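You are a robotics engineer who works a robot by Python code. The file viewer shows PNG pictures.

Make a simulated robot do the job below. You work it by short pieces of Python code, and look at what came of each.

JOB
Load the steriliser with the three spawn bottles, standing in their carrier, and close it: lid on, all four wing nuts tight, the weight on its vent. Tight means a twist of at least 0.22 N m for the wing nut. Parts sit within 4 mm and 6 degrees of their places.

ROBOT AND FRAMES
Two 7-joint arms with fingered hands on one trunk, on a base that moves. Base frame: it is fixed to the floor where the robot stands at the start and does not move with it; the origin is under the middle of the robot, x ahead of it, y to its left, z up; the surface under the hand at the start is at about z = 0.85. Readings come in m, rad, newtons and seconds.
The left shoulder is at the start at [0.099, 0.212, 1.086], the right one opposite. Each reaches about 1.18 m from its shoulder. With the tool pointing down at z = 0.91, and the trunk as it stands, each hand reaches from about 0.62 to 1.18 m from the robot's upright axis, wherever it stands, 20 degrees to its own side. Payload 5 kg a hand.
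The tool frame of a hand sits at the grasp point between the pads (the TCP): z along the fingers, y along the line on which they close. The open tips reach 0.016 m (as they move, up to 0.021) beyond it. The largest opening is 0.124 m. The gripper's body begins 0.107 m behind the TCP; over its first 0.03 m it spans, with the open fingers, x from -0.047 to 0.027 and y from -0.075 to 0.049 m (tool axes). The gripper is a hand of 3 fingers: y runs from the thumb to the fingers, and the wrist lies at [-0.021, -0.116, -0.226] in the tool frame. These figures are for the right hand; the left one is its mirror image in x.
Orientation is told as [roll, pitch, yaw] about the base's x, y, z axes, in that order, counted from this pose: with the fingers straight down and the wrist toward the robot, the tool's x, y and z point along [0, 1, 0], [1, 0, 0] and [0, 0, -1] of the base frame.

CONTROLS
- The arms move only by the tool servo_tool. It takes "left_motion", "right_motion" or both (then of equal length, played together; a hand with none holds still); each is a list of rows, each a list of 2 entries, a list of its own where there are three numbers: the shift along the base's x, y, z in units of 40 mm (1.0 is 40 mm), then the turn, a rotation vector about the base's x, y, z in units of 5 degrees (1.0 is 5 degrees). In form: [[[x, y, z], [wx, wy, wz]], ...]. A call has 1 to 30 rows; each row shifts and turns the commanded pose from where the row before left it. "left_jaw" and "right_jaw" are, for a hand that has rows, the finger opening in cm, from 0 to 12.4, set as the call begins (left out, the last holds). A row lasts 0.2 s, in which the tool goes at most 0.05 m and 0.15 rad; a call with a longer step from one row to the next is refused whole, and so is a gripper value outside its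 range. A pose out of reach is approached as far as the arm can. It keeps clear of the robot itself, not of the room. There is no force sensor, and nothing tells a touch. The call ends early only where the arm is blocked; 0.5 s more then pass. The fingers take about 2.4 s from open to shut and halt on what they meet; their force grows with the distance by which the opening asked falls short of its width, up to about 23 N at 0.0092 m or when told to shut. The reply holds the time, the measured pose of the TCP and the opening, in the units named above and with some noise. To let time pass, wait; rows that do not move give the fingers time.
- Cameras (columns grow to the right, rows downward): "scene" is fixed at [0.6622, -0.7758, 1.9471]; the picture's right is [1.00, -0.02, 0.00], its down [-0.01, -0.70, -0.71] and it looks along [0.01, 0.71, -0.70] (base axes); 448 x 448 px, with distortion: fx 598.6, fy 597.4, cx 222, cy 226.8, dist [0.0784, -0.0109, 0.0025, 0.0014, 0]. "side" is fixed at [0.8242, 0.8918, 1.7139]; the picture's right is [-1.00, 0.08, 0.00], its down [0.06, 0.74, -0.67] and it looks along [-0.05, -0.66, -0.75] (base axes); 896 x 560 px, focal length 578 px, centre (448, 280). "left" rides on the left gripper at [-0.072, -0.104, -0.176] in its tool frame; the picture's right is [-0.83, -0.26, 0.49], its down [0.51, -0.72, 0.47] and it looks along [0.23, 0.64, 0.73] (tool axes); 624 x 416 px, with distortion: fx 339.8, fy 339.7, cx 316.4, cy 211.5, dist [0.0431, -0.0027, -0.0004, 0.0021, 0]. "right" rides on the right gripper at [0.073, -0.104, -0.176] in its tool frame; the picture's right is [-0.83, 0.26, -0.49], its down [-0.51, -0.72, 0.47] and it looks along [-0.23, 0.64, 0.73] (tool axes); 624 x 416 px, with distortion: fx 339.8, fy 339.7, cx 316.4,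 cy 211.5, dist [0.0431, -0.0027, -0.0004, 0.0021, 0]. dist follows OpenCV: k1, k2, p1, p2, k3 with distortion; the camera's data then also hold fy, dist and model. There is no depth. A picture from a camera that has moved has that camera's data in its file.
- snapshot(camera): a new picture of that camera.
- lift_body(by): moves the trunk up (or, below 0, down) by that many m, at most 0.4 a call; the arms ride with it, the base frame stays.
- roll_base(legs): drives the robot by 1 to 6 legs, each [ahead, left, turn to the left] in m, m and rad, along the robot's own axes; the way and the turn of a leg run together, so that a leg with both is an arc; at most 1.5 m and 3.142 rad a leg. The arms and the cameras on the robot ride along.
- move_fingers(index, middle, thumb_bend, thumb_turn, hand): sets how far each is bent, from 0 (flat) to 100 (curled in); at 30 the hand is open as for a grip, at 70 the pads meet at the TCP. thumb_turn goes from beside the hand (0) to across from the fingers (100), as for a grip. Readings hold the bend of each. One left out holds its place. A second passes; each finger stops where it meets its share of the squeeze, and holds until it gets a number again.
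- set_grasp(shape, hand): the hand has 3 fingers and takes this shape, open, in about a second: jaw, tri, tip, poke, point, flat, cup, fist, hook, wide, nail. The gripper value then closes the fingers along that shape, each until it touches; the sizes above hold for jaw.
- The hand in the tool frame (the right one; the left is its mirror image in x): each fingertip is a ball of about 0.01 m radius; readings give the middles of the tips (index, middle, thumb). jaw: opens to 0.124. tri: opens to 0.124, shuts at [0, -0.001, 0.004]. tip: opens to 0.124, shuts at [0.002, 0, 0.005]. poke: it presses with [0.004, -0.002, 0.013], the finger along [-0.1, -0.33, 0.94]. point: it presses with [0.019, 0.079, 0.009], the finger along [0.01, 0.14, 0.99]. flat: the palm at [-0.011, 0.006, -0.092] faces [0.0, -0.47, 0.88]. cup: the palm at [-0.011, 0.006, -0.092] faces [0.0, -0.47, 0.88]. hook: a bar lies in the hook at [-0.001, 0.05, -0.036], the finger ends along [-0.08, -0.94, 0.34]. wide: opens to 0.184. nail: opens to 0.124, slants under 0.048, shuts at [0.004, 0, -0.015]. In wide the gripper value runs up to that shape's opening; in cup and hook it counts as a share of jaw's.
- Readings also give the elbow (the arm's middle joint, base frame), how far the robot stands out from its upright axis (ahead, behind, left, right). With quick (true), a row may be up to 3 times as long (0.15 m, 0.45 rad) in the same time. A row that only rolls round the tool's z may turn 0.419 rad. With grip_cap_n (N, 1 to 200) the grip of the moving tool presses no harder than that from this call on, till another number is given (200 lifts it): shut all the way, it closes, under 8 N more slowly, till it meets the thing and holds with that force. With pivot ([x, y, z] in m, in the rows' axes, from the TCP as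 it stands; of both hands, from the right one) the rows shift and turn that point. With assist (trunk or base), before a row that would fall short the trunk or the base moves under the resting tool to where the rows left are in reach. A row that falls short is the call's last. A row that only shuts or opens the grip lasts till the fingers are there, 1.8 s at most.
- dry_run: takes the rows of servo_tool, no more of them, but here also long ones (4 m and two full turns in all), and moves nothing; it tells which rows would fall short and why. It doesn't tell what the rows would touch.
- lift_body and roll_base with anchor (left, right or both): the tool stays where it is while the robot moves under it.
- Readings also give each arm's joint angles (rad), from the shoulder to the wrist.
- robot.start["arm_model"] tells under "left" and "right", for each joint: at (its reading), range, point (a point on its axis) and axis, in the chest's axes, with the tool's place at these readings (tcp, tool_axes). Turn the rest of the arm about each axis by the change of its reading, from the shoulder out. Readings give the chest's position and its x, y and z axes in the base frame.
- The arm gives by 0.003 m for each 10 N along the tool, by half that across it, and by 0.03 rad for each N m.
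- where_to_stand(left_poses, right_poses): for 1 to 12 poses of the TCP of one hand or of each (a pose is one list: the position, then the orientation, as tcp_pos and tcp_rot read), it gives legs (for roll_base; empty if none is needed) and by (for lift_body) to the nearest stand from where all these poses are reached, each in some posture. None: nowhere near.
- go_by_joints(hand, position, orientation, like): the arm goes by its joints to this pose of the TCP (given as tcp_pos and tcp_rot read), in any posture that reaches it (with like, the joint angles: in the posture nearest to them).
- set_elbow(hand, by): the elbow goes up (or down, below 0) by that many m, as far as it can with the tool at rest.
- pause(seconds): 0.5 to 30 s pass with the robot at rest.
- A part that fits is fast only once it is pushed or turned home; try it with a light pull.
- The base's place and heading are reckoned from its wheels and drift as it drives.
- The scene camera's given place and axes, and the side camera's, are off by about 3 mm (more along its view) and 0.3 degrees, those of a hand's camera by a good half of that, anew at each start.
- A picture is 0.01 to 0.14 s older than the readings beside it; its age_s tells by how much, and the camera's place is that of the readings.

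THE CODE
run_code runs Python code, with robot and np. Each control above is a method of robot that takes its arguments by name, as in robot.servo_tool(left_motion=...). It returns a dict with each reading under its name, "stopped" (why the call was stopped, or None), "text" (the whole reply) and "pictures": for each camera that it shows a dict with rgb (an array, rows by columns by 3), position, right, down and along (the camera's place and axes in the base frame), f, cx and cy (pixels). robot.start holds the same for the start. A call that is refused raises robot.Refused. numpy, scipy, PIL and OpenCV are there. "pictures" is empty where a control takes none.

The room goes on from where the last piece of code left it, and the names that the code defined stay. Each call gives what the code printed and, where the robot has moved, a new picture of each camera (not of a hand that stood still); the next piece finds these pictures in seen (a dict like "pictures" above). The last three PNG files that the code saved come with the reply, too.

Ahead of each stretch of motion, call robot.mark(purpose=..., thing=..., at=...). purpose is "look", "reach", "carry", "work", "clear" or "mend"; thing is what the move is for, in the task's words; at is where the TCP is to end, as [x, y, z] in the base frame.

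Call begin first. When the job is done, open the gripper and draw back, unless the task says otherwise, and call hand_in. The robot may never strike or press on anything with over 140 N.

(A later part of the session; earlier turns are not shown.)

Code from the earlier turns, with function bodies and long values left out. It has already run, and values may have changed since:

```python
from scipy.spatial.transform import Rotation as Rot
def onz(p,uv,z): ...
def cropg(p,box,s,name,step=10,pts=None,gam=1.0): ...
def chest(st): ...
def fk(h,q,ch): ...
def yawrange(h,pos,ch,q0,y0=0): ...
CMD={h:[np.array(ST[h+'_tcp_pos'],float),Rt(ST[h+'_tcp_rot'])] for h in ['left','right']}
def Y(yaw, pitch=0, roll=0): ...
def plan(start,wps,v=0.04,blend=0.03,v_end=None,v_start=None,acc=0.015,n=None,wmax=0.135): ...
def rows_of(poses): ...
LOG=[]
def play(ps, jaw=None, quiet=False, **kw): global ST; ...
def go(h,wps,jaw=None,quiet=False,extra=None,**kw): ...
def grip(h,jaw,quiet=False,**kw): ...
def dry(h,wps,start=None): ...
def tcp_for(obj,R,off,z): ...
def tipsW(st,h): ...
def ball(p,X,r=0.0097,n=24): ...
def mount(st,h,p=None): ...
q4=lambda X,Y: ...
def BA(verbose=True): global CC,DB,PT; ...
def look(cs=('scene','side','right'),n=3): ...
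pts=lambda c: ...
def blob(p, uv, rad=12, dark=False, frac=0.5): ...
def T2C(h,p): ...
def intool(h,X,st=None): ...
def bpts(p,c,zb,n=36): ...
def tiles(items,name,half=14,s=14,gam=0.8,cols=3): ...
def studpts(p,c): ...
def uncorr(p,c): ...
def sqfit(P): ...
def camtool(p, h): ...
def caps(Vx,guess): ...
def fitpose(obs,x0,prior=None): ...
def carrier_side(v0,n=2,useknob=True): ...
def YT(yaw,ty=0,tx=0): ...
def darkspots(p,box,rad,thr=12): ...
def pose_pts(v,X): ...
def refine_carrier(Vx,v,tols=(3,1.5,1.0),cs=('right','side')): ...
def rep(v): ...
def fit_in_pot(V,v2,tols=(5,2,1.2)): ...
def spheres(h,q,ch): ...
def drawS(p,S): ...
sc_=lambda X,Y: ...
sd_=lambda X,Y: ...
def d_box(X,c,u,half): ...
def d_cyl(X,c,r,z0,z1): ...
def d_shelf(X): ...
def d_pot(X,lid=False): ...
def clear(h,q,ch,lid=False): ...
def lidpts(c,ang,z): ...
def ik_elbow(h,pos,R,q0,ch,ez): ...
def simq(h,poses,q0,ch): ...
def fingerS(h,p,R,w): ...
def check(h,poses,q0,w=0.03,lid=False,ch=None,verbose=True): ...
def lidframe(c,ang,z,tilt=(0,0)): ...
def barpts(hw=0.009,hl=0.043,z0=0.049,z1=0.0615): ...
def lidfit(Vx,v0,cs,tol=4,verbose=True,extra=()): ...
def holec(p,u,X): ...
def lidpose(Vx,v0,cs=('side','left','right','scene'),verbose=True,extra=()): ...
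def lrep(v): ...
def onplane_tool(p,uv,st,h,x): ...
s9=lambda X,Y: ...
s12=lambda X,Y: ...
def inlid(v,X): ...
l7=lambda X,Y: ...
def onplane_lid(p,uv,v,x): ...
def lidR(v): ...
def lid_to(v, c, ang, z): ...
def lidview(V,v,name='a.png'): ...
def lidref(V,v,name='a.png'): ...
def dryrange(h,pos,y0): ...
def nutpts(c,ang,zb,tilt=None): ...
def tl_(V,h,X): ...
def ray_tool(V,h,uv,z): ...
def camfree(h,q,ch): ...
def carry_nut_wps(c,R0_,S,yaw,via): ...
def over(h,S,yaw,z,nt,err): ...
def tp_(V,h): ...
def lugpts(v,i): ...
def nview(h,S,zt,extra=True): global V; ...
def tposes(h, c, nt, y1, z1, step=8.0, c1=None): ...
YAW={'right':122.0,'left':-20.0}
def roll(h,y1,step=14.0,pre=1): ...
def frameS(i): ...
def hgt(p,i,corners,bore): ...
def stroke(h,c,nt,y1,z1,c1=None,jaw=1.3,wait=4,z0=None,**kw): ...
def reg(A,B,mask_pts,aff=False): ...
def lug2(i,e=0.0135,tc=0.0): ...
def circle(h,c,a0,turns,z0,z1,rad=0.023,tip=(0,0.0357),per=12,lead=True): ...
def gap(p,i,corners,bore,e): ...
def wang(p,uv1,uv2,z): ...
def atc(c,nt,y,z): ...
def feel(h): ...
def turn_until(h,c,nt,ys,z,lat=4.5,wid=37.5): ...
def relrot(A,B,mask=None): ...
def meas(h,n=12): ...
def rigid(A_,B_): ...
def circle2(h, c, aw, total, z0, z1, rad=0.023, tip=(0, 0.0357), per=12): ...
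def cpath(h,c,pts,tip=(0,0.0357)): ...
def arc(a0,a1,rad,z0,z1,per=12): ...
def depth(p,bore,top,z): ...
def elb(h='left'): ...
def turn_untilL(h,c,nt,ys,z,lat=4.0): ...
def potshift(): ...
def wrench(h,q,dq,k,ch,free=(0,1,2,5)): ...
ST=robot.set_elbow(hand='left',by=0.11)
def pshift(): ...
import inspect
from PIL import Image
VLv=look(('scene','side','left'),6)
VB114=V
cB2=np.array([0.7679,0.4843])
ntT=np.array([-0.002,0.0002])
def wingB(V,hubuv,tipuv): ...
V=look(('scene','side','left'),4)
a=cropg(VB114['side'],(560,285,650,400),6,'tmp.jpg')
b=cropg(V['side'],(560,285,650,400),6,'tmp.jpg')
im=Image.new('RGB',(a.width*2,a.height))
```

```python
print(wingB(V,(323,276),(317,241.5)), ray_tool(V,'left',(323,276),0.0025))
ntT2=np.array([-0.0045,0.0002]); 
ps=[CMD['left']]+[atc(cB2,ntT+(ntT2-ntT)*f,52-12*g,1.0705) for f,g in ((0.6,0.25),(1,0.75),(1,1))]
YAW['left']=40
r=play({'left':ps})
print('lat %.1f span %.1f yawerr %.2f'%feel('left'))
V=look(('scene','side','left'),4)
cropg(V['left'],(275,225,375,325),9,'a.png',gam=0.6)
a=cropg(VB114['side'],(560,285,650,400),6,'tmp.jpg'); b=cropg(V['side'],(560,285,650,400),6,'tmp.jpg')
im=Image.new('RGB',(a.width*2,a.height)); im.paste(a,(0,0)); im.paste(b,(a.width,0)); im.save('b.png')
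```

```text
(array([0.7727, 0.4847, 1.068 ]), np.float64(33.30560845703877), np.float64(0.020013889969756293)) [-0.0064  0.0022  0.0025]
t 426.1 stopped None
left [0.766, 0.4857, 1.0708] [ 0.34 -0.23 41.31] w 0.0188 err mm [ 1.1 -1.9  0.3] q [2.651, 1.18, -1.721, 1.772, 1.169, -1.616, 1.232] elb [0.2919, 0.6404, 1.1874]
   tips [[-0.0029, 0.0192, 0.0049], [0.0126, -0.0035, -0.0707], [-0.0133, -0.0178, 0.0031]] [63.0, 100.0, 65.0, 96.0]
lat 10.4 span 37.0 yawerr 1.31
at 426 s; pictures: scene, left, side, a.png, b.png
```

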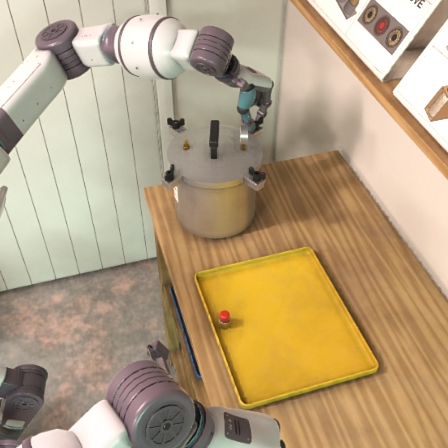

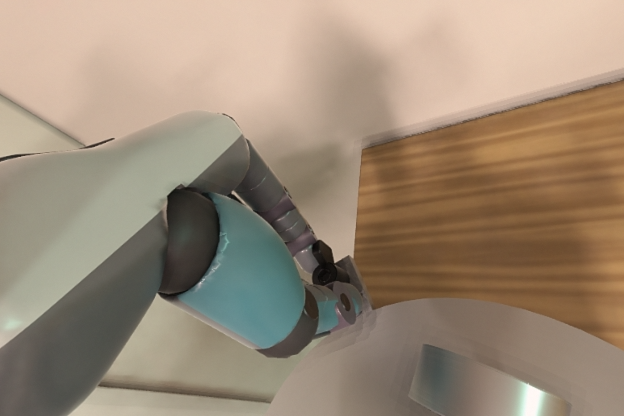

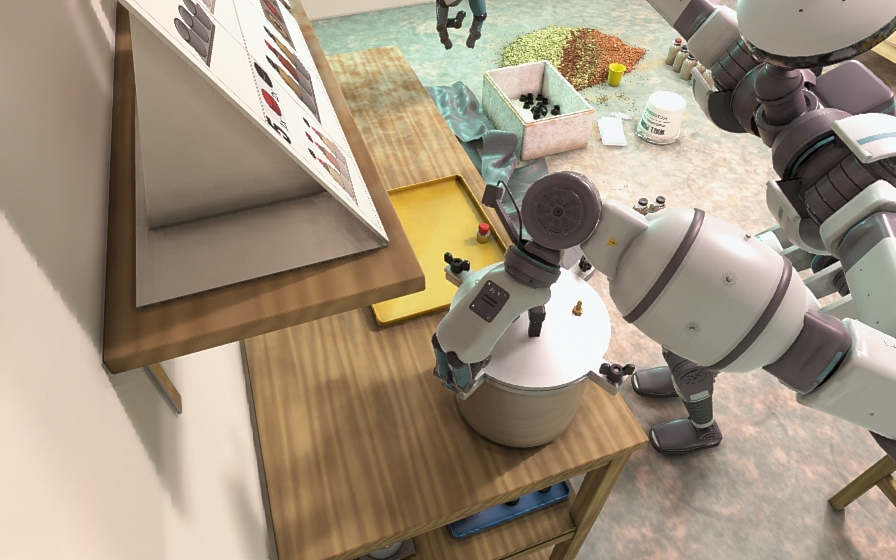

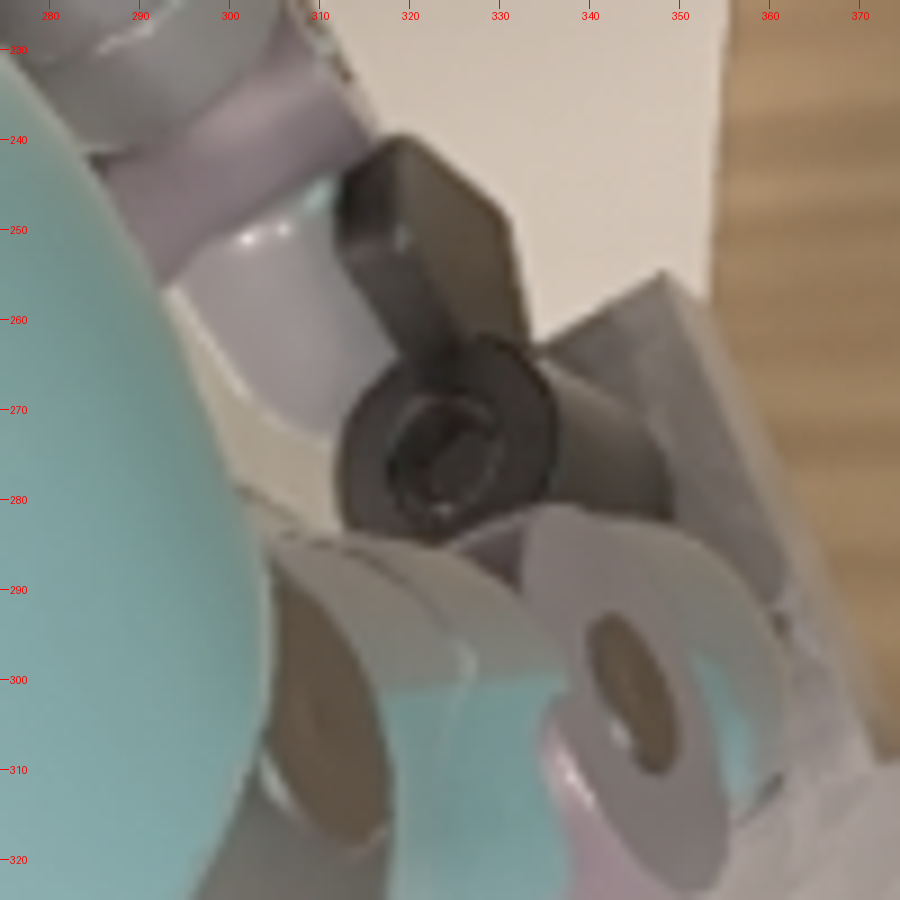

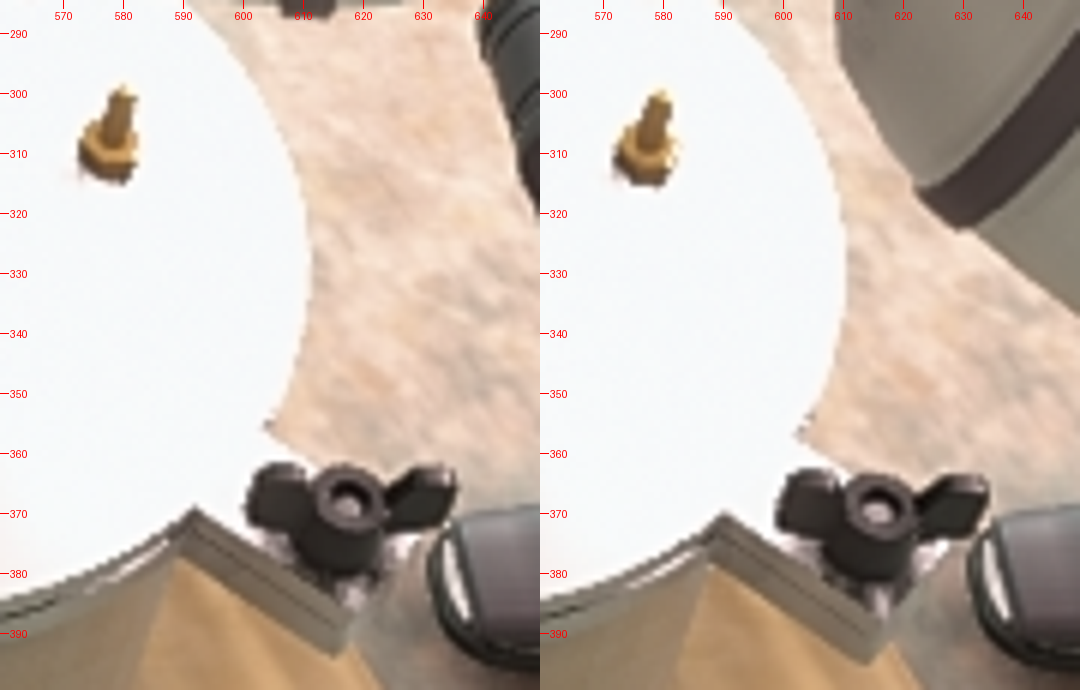

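```python
print(wingB(V,(323.8,275),(316.3,240.8)), ray_tool(V,'left',(323.8,275),0.0025))
r=play({'left':tposes('left',cB2,ntT2,28,1.0705,step=8.3)})
print('lat %.1f span %.1f yawerr %.2f'%feel('left'))
V=look(('scene','side','left'),4)
cropg(V['left'],(275,225,375,325),9,'a.png',gam=0.6)
a=cropg(VB114['side'],(560,285,650,400),6,'tmp.jpg'); b=cropg(V['side'],(560,285,650,400),6,'tmp.jpg')
im=Image.new('RGB',(a.width*2,a.height)); im.paste(a,(0,0)); im.paste(b,(a.width,0)); im.save('b.png'); elb('left')
```

```text
(array([0.7724, 0.482 , 1.068 ]), np.float64(24.402648888377698), np.float64(0.019968164526626496)) [-0.0071  0.0026  0.0025]
t 427.1 stopped None
left [0.7658, 0.4875, 1.0698] [ 0.06 -0.17 29.68] w 0.0189 err mm [ 0.2 -0.7 -0.7] q [2.635, 1.22, -1.689, 1.773, 1.213, -1.506, 1.031] elb [0.2789, 0.6522, 1.1764]
   tips [[-0.0029, 0.0192, 0.0049], [0.0126, -0.0035, -0.0707], [-0.014, -0.0166, 0.003]] [63.0, 100.0, 65.0, 96.0]
lat 11.1 span 35.8 yawerr 1.68
arm-pot (np.float64(0.105), 'fore') arm-shelf (np.float64(0.148), 'wrist')
at 427 s; pictures: scene, left, side, a.png, b.png
```

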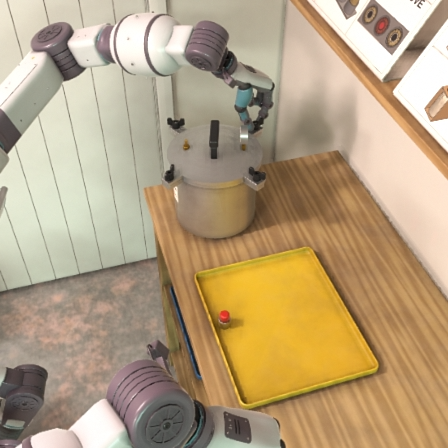

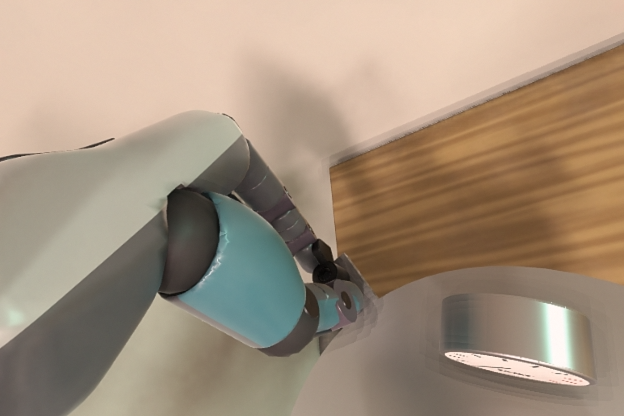

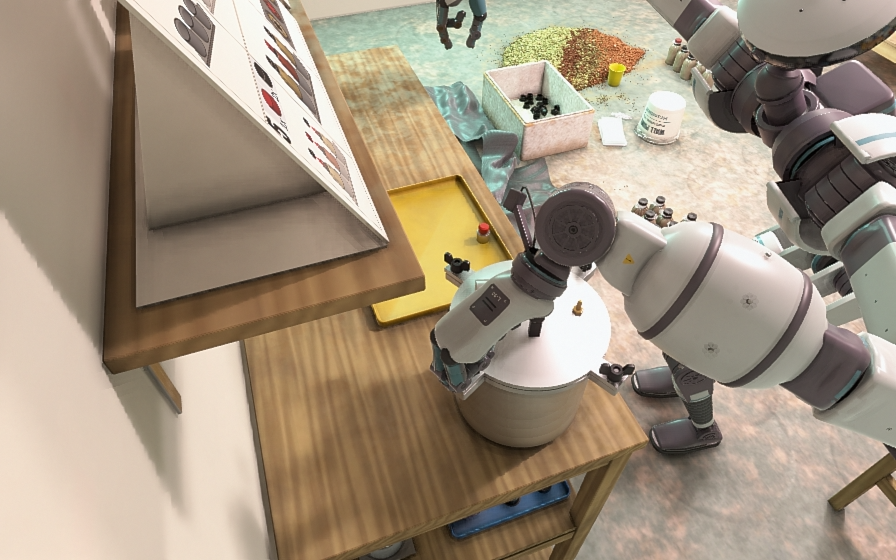

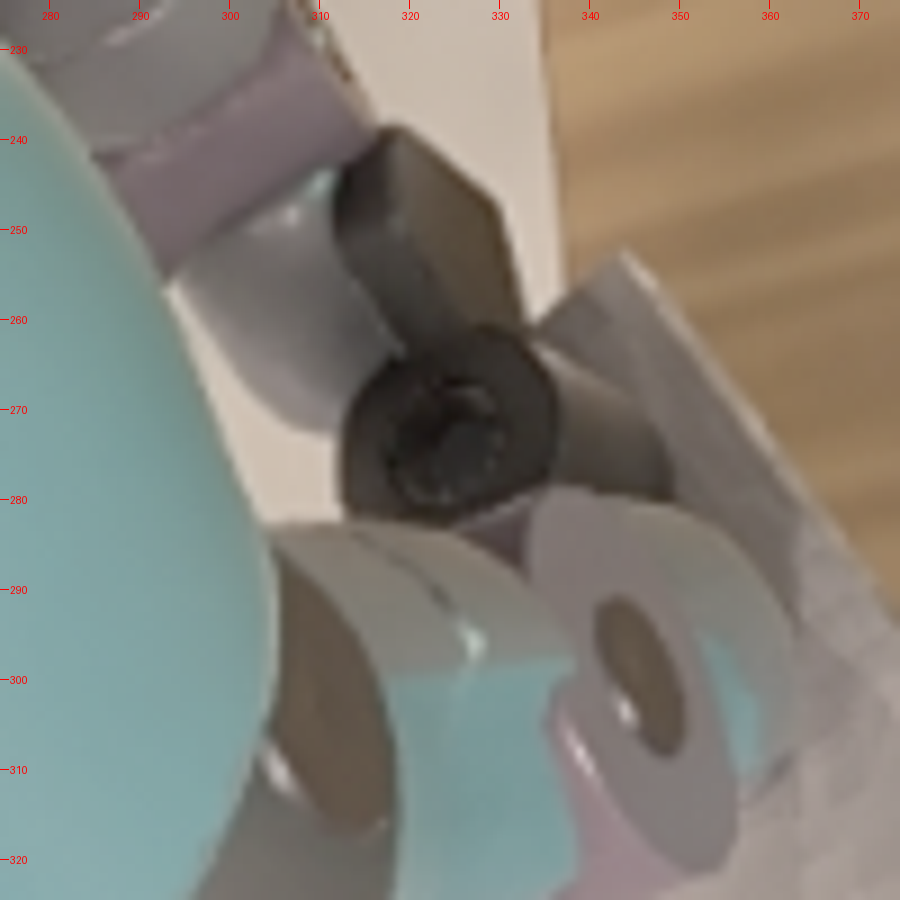

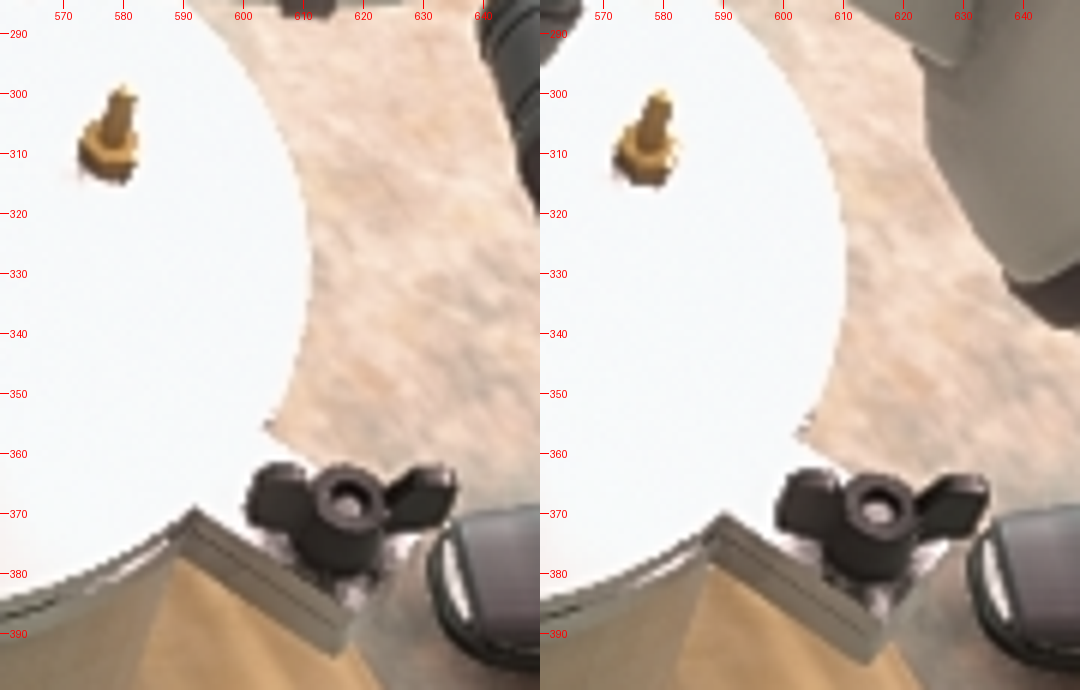

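```python
print(wingB(V,(324,273.5),(315.5,239.8)))
for h in ('right','left'):
    print(h)
    last=None
    for i,r in enumerate(LOG):
        if r.get(h+'_shape')!='tip': continue
        t=np.array(r[h+'_fingertips']); p=r[h+'_tcp_pos']
        if abs(t[2,0])>0.0035 and p[2]<1.09 and p[1]>0.2:
            print(i,r['clock'],np.round(p,4),'yaw %.1f'%np.degrees(r[h+'_tcp_rot'][2]),t[0],t[2],r[h+'_bend'])
```

```text
(array([0.7706, 0.4826, 1.068 ]), np.float64(14.895741924259791), np.float64(0.019765319979767902))
right
81 204.7 [0.5952 0.2728 1.0693] yaw -84.5 [0.0035 0.0146 0.0046] [-0.0099 -0.0181  0.002 ] [66.0, 100.0, 65.0, 100.0]
82 205.9 [0.5962 0.273  1.0695] yaw -93.9 [0.0043 0.0139 0.0046] [-0.0147 -0.0187  0.0025] [66.0, 100.0, 67.0, 100.0]
103 266.9 [0.7577 0.2844 1.0712] yaw -32.3 [0.005  0.0155 0.0051] [-0.0152 -0.0175  0.0024] [66.0, 96.0, 67.0, 100.0]
left
122 335.9 [0.5788 0.5015 1.0694] yaw -34.0 [-0.0024  0.016   0.0046] [-0.0086 -0.0164  0.0032] [64.0, 100.0, 65.0, 99.0]
125 343.0 [0.5713 0.4889 1.0685] yaw -119.7 [-0.0021  0.0174  0.0053] [-0.0038 -0.0181  0.0027] [64.0, 100.0, 64.0, 100.0]
127 351.0 [0.5674 0.4928 1.0701] yaw 15.8 [-0.0024  0.02    0.0057] [-0.0088 -0.0187  0.0029] [61.0, 100.0, 64.0, 99.0]
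128 352.2 [0.5658 0.4967 1.0706] yaw 4.8 [-0.0024  0.02    0.0057] [-0.0141 -0.0183  0.0026] [61.0, 100.0, 64.0, 96.0]
152 422.3 [0.7652 0.4828 1.0699] yaw 92.7 [-0.0017  0.0176  0.0045] [-0.0054 -0.0201  0.0036] [64.0, 100.0, 63.0, 99.0]
153 423.3 [0.7647 0.4836 1.0704] yaw 79.1 [-0.0029  0.0192  0.0049] [-0.0072 -0.0204  0.0025] [64.0, 100.0, 64.0, 99.0]
154 424.3 [0.7657 0.4849 1.0697] yaw 65.2 [-0.0029  0.0192  0.0049] [-0.0108 -0.0189  0.003 ] [63.0, 100.0, 64.0, 98.0]
155 425.2 [0.7667 0.4862 1.0706] yaw 53.1 [-0.0029  0.0192  0.0049] [-0.0113 -0.0184  0.0034] [63.0, 100.0, 64.0, 97.0]
156 426.1 [0.766  0.4857 1.0708] yaw 41.3 [-0.0029  0.0192  0.0049] [-0.0133 -0.0178  0.0031] [63.0, 100.0, 65.0, 96.0]
157 427.1 [0.7658 0.4875 1.0698] yaw 29.7 [-0.0029  0.0192  0.0049] [-0.014  -0.0166  0.003 ] [63.0, 100.0, 65.0, 96.0]
at 427 s; pictures: none, as the robot has not moved
```

```python
r=play({'left':tposes('left',cB2,ntT2,16,1.0705,step=8.3)})
print('lat %.1f span %.1f yawerr %.2f'%feel('left'))
V=look(('scene','side','left'),4)
cropg(V['left'],(275,225,375,325),9,'a.png',gam=0.6)
a=cropg(VB114['side'],(560,285,650,400),6,'tmp.jpg'); b=cropg(V['side'],(560,285,650,400),6,'tmp.jpg')
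im=Image.new('RGB',(a.width*2,a.height)); im.paste(a,(0,0)); im.paste(b,(a.width,0)); im.save('b.png'); elb('left')
```

```text
t 428.1 stopped None
left [0.7667, 0.4895, 1.0706] [ 0.23 -0.17 17.59] w 0.0188 err mm [0.2 0.9 0.1] q [2.613, 1.253, -1.658, 1.758, 1.286, -1.403, 0.805] elb [0.262, 0.6544, 1.1663]
   tips [[-0.0029, 0.0192, 0.0049], [0.0126, -0.0035, -0.0707], [-0.0147, -0.0179, 0.0031]] [63.0, 100.0, 65.0, 96.0]
lat 11.8 span 37.1 yawerr 1.59
arm-pot (np.float64(0.106), 'fore') arm-shelf (np.float64(0.146), 'wrist')
at 428 s; pictures: scene, left, side, a.png, b.png
```

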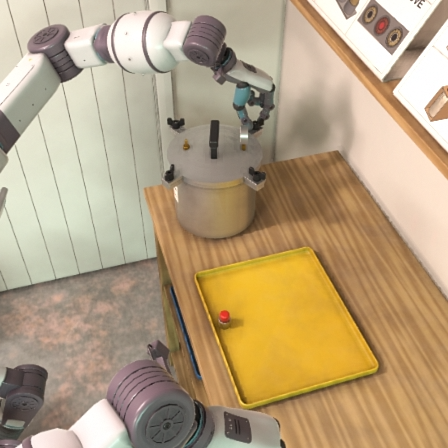

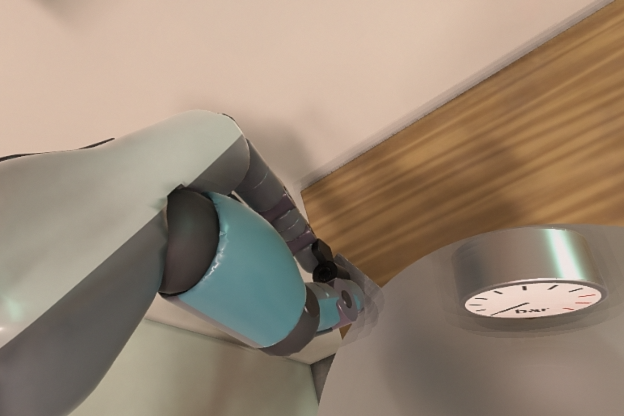

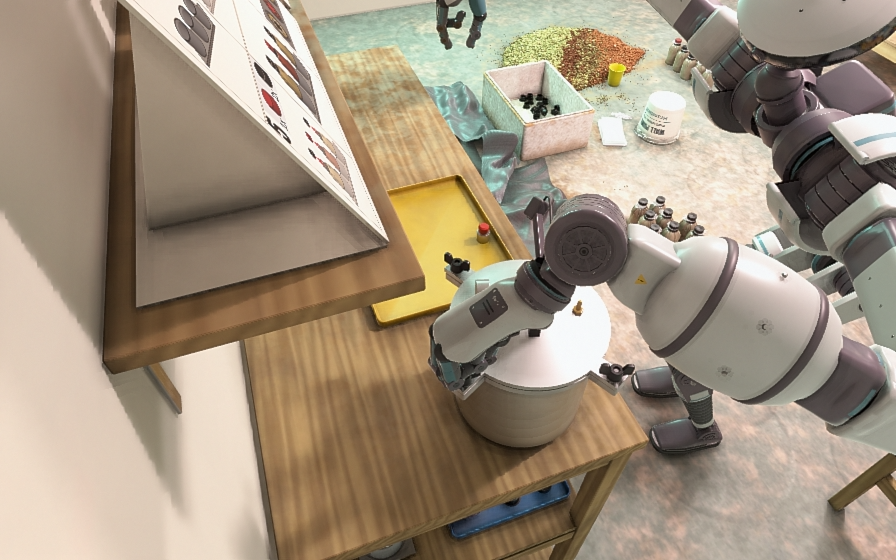

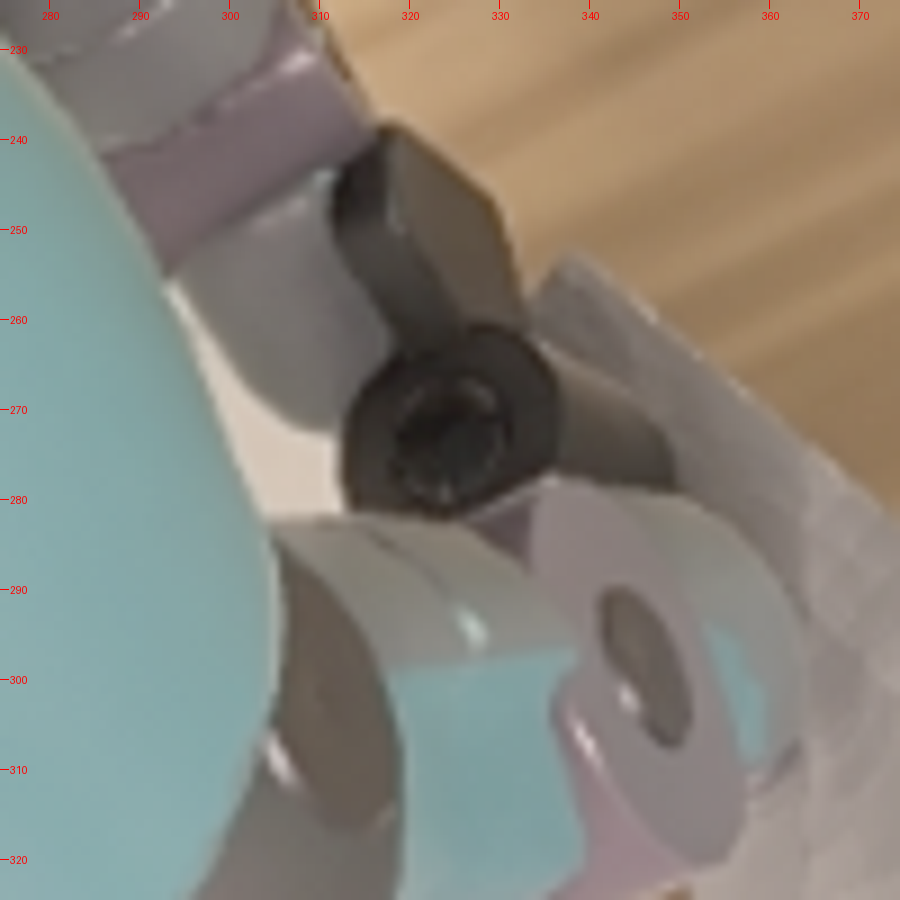

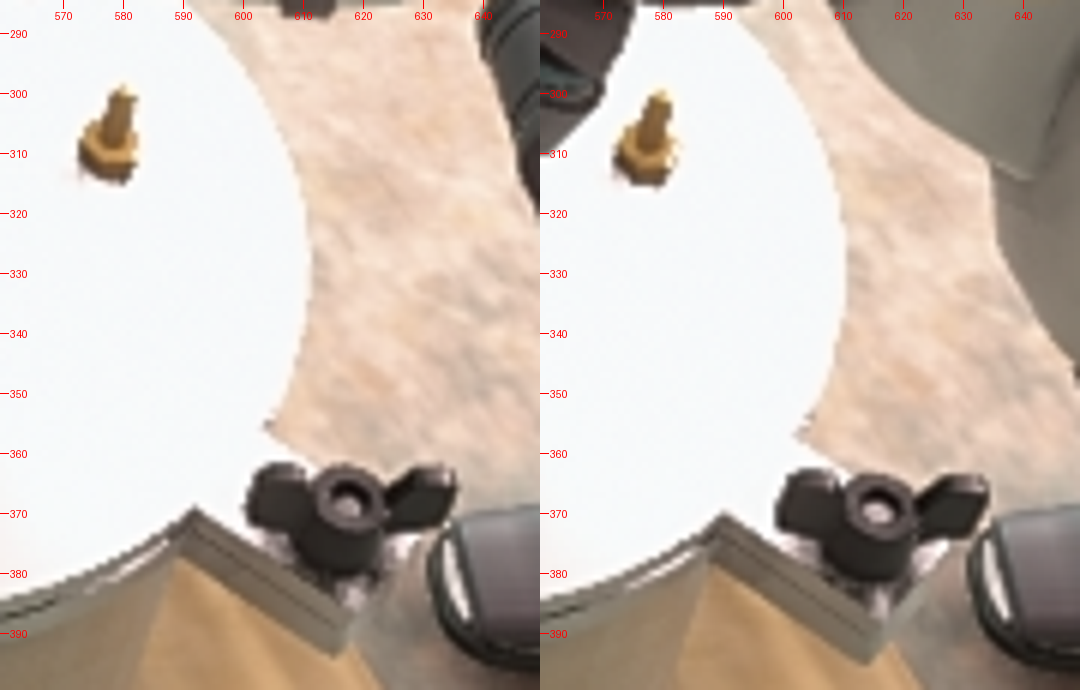

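```python
print(wingB(V,(324.3,273),(315.2,239.5)))
am=robot.start['arm_model']['left']; print(am.keys() if hasattr(am,'keys') else type(am))
q=np.array(ST['left_joint angles']); ch=chest(ST)
def toolpose(q):
    o=fk('left',q,ch); return o[0],o[1]
p0,R0=toolpose(q)
J=np.zeros((6,7))
for i in range(7):
    dq=np.zeros(7); dq[i]=1e-4; p1,R1=toolpose(q+dq)
    J[:3,i]=R0.T@(p1-p0)/1e-4; J[3:,i]=R0.T@Rot.from_matrix(R1@R0.T).as_rotvec()/1e-4
np.set_printoptions(precision=3,suppress=True); print(J); np.set_printoptions(precision=4,suppress=True)
```

```text
(array([0.772 , 0.4841, 1.068 ]), np.float64(4.315981375362649), np.float64(0.020018409424411132))
dict_keys(['at', 'range', 'point', 'axis', 'slides', 'tcp', 'tool_axes'])
[[-0.004  0.649 -0.103 -0.372 -0.178 -0.18  -0.043]
 [ 0.026 -0.06   0.03  -0.285 -0.166  0.147  0.017]
 [-0.669  0.116 -0.557  0.065  0.069 -0.093 -0.013]
 [-0.953  0.128 -0.819 -0.079  0.711 -0.693  0.   ]
 [-0.304 -0.384 -0.561  0.319 -0.646 -0.576 -0.602]
 [-0.006 -0.914  0.121  0.944  0.278  0.434 -0.799]]
at 428 s; pictures: none, as the robot has not moved
```

```python
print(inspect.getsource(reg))
scB=V['scene']
def nutshift(A,B):
    out=[]
    for box in ((163,114,188,134),(160,163,180,188),(243,163,270,192)):
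        poly=[(box[0],box[1]),(box[2],box[1]),(box[2],box[3]),(box[0],box[3])]
        out.append(np.round(reg(A,B,poly)[0],2))
    return out
print(nutshift(VB114['scene'],scB))
```

```text
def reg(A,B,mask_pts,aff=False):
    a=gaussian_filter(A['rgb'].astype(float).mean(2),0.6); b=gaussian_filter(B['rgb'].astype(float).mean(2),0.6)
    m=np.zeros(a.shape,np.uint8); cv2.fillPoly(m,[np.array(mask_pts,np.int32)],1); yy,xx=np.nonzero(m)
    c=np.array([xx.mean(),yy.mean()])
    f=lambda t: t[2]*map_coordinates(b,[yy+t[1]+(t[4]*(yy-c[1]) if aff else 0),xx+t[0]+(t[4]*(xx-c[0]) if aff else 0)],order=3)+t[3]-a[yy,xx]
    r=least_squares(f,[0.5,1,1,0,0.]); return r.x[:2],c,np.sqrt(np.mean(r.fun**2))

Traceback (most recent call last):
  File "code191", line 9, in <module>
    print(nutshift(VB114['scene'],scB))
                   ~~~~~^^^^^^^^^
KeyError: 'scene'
at 428 s; pictures: none, as the robot has not moved
```

```python
print(nutshift(VLv['scene'],scB))
hist=[]
for y in (2,-12):
    f0=feel('left')
    r=play({'left':tposes('left',cB2,ntT2,y,1.0705,step=8.3)},quiet=True); f=feel('left')
    V=look(('scene','left'),3); hist.append(V); s=nutshift(scB,V['scene'])
    print(y,'lat %.1f span %.1f yawerr %.2f'%f,ST['left_fingertips'][0],ST['left_fingertips'][2],ST['left_bend'],np.round((np.array(ST['left_tcp_pos'])-CMD['left'][0])*1e3,1),s)
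    if f[0]-f0[0]>2.2 or ST['left_fingertips'][2][0]<-0.0165 or f[2]>2.1 or max(np.linalg.norm(x) for x in s)>0.8 or r['stopped']: print('halt'); break
cropg(V['left'],(275,225,375,325),9,'a.png',gam=0.6); elb('left')
```

```text
[array([ 1.01, -0.46]), array([-0.07, -0.62]), array([-0.21,  0.36])]
2 lat 19.1 span 36.1 yawerr 2.53 [-0.0018, 0.0212, 0.0047] [-0.0209, -0.0149, 0.0024] [62.0, 100.0, 64.0, 93.0] [ 2.4  1.  -0.4] [array([ 1.11, -0.29]), array([-0.84, -0.37]), array([-1.03,  0.85])]
halt
arm-pot (np.float64(0.111), 'fore') arm-shelf (np.float64(0.141), 'wrist')
at 429 s; pictures: scene, left, side, a.png
```

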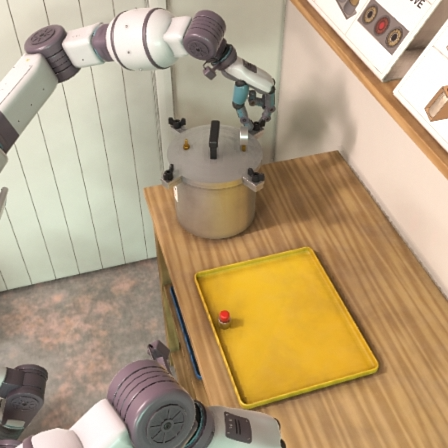

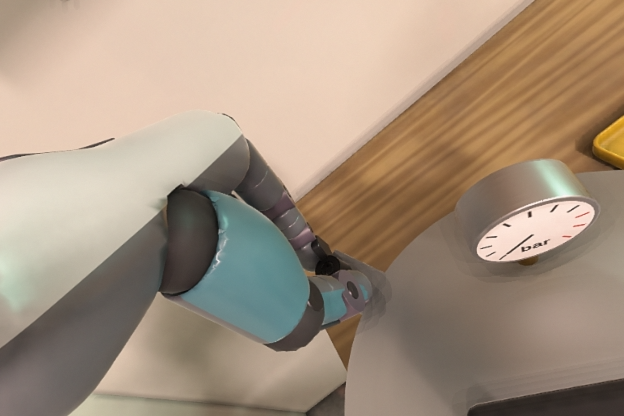

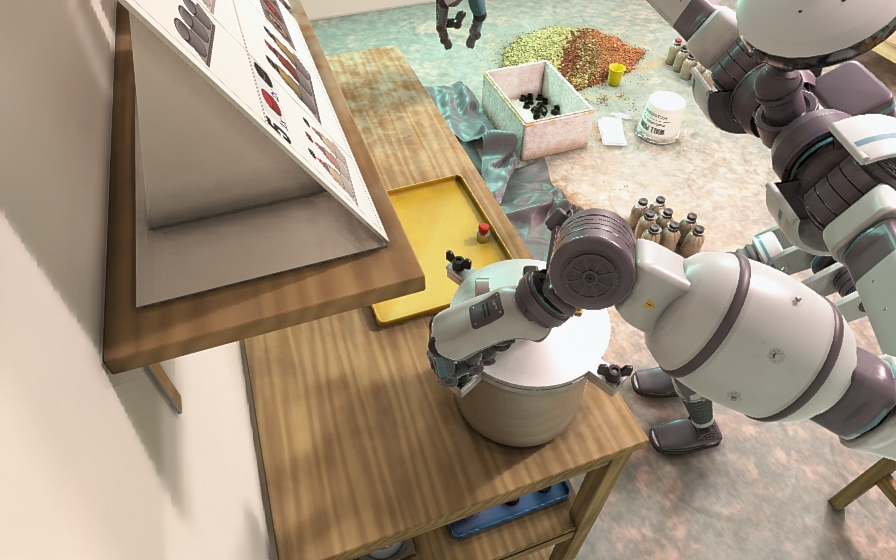

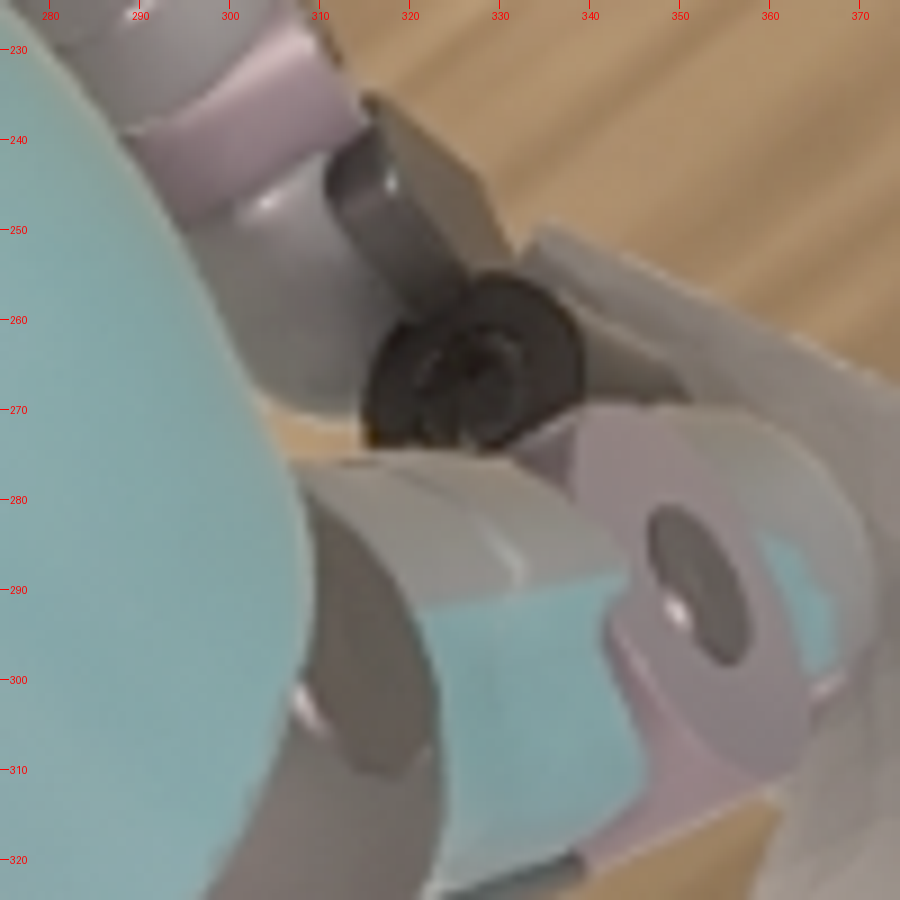

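```python
print(wingB(V,(327,266.5),(313.5,237)), CMD['left'][0])
p0=CMD['left'][0].copy(); pc=np.array([0.7715,0.4825,1.0705])
rel=[CMD['left']]+[(p0+(pc-p0)*f,Y(2+20*g)) for f,g in ((0.1,0.25),(0.3,0.65),(0.7,0.95),(1,1),(1,1),(1,1))]
out=plan(rel[-1],[(np.array([0.7715,0.4825,1.15]),Y(22)),(np.array([0.70,0.60,1.19]),Y(5)),(np.array([0.60,0.68,1.16]),Y(-10))],blend=0.04)
psL=rel+out[1:]
check('left',psL,np.array(ST['left_joint angles']),w=None,lid=True)
print(robot.dry_run(left_motion=rows_of(psL))['text'])
```

```text
(array([0.7774, 0.4797, 1.068 ]), np.float64(1.8163571297967187), np.float64(0.019073006538545385)) [0.7662 0.4885 1.0705]
ok True pot (np.float64(0.034), 'hand4') shelf (np.float64(0.087), 'hand11') end q [ 2.86  1.56 -1.58  1.66  1.49 -1.58  0.2 ] elbow [0.1292 0.6906 1.1169] rows 18
every row is in reach
left fingertips at the last pose, as now bent (base frame): [[0.621, 0.674, 1.155], [0.599, 0.691, 1.231], [0.583, 0.661, 1.158]]
at 429 s; pictures: scene, side
```

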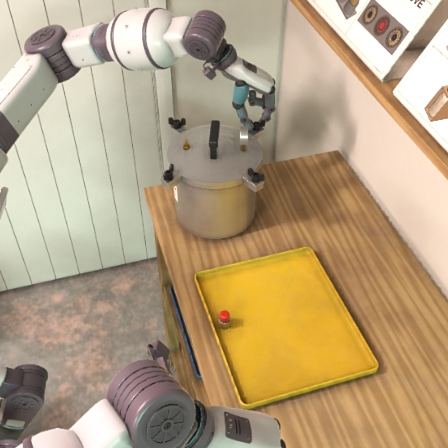

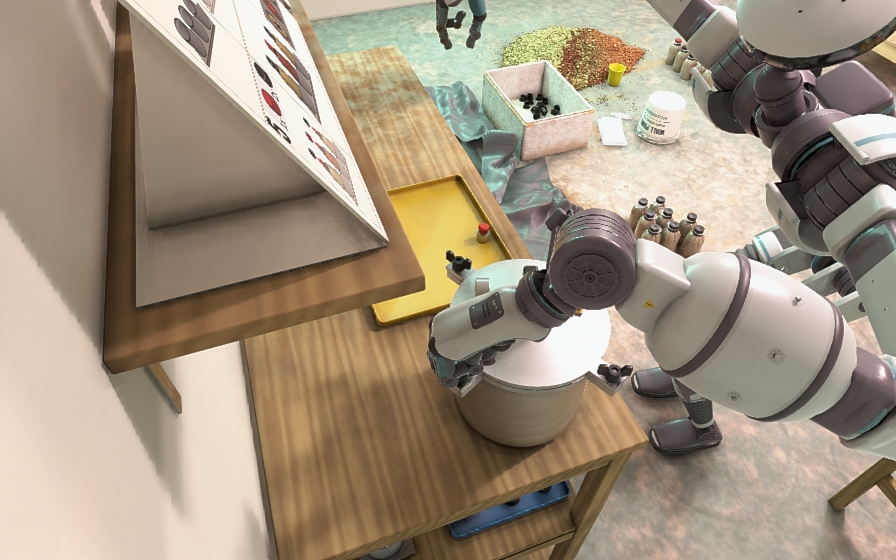

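```python
robot.mark(purpose='clear',thing='wing nut',at=[0.60,0.68,1.16])
pc=np.array([0.773,0.482,1.0705])
rel=[CMD['left']]+[(p0+(pc-p0)*f,Y(2+16*g)) for f,g in ((0.05,0.2),(0.2,0.55),(0.6,0.85),(1,1),(1,1),(1,1))]
out=plan(rel[-1],[(np.array([0.773,0.482,1.15]),Y(18)),(np.array([0.70,0.60,1.19]),Y(5)),(np.array([0.60,0.68,1.16]),Y(-10))],blend=0.04)
r=play({'left':rel+out[1:]},{'left':6.2}); YAW['left']=-10
elb('left')
VF=look(('scene','side'),6)
cropg(VF['side'],(425,235,655,420),5,'a.png',step=20)
cropg(VF['scene'],(150,105,280,245),7,'b.png',step=20)
```

```text
t 433.2 stopped None
left [0.5991, 0.679, 1.1601] [-0.23 -0.34 -9.8 ] w 0.0624 err mm [-0.9 -1.   0.1] q [2.519, 1.555, -1.258, 1.566, 1.672, -1.564, -0.126] elb [0.1349, 0.6894, 1.1218]
   tips [[-0.001, 0.0403, 0.0047], [0.0137, -0.0043, -0.0554], [-0.0002, -0.042, 0.0033]] [49.0, 93.0, 50.0, 100.0]
arm-pot (np.float64(0.287), 'fore') arm-shelf (np.float64(0.215), 'hand')
at 433 s; pictures: scene, left, side, a.png, b.png
```

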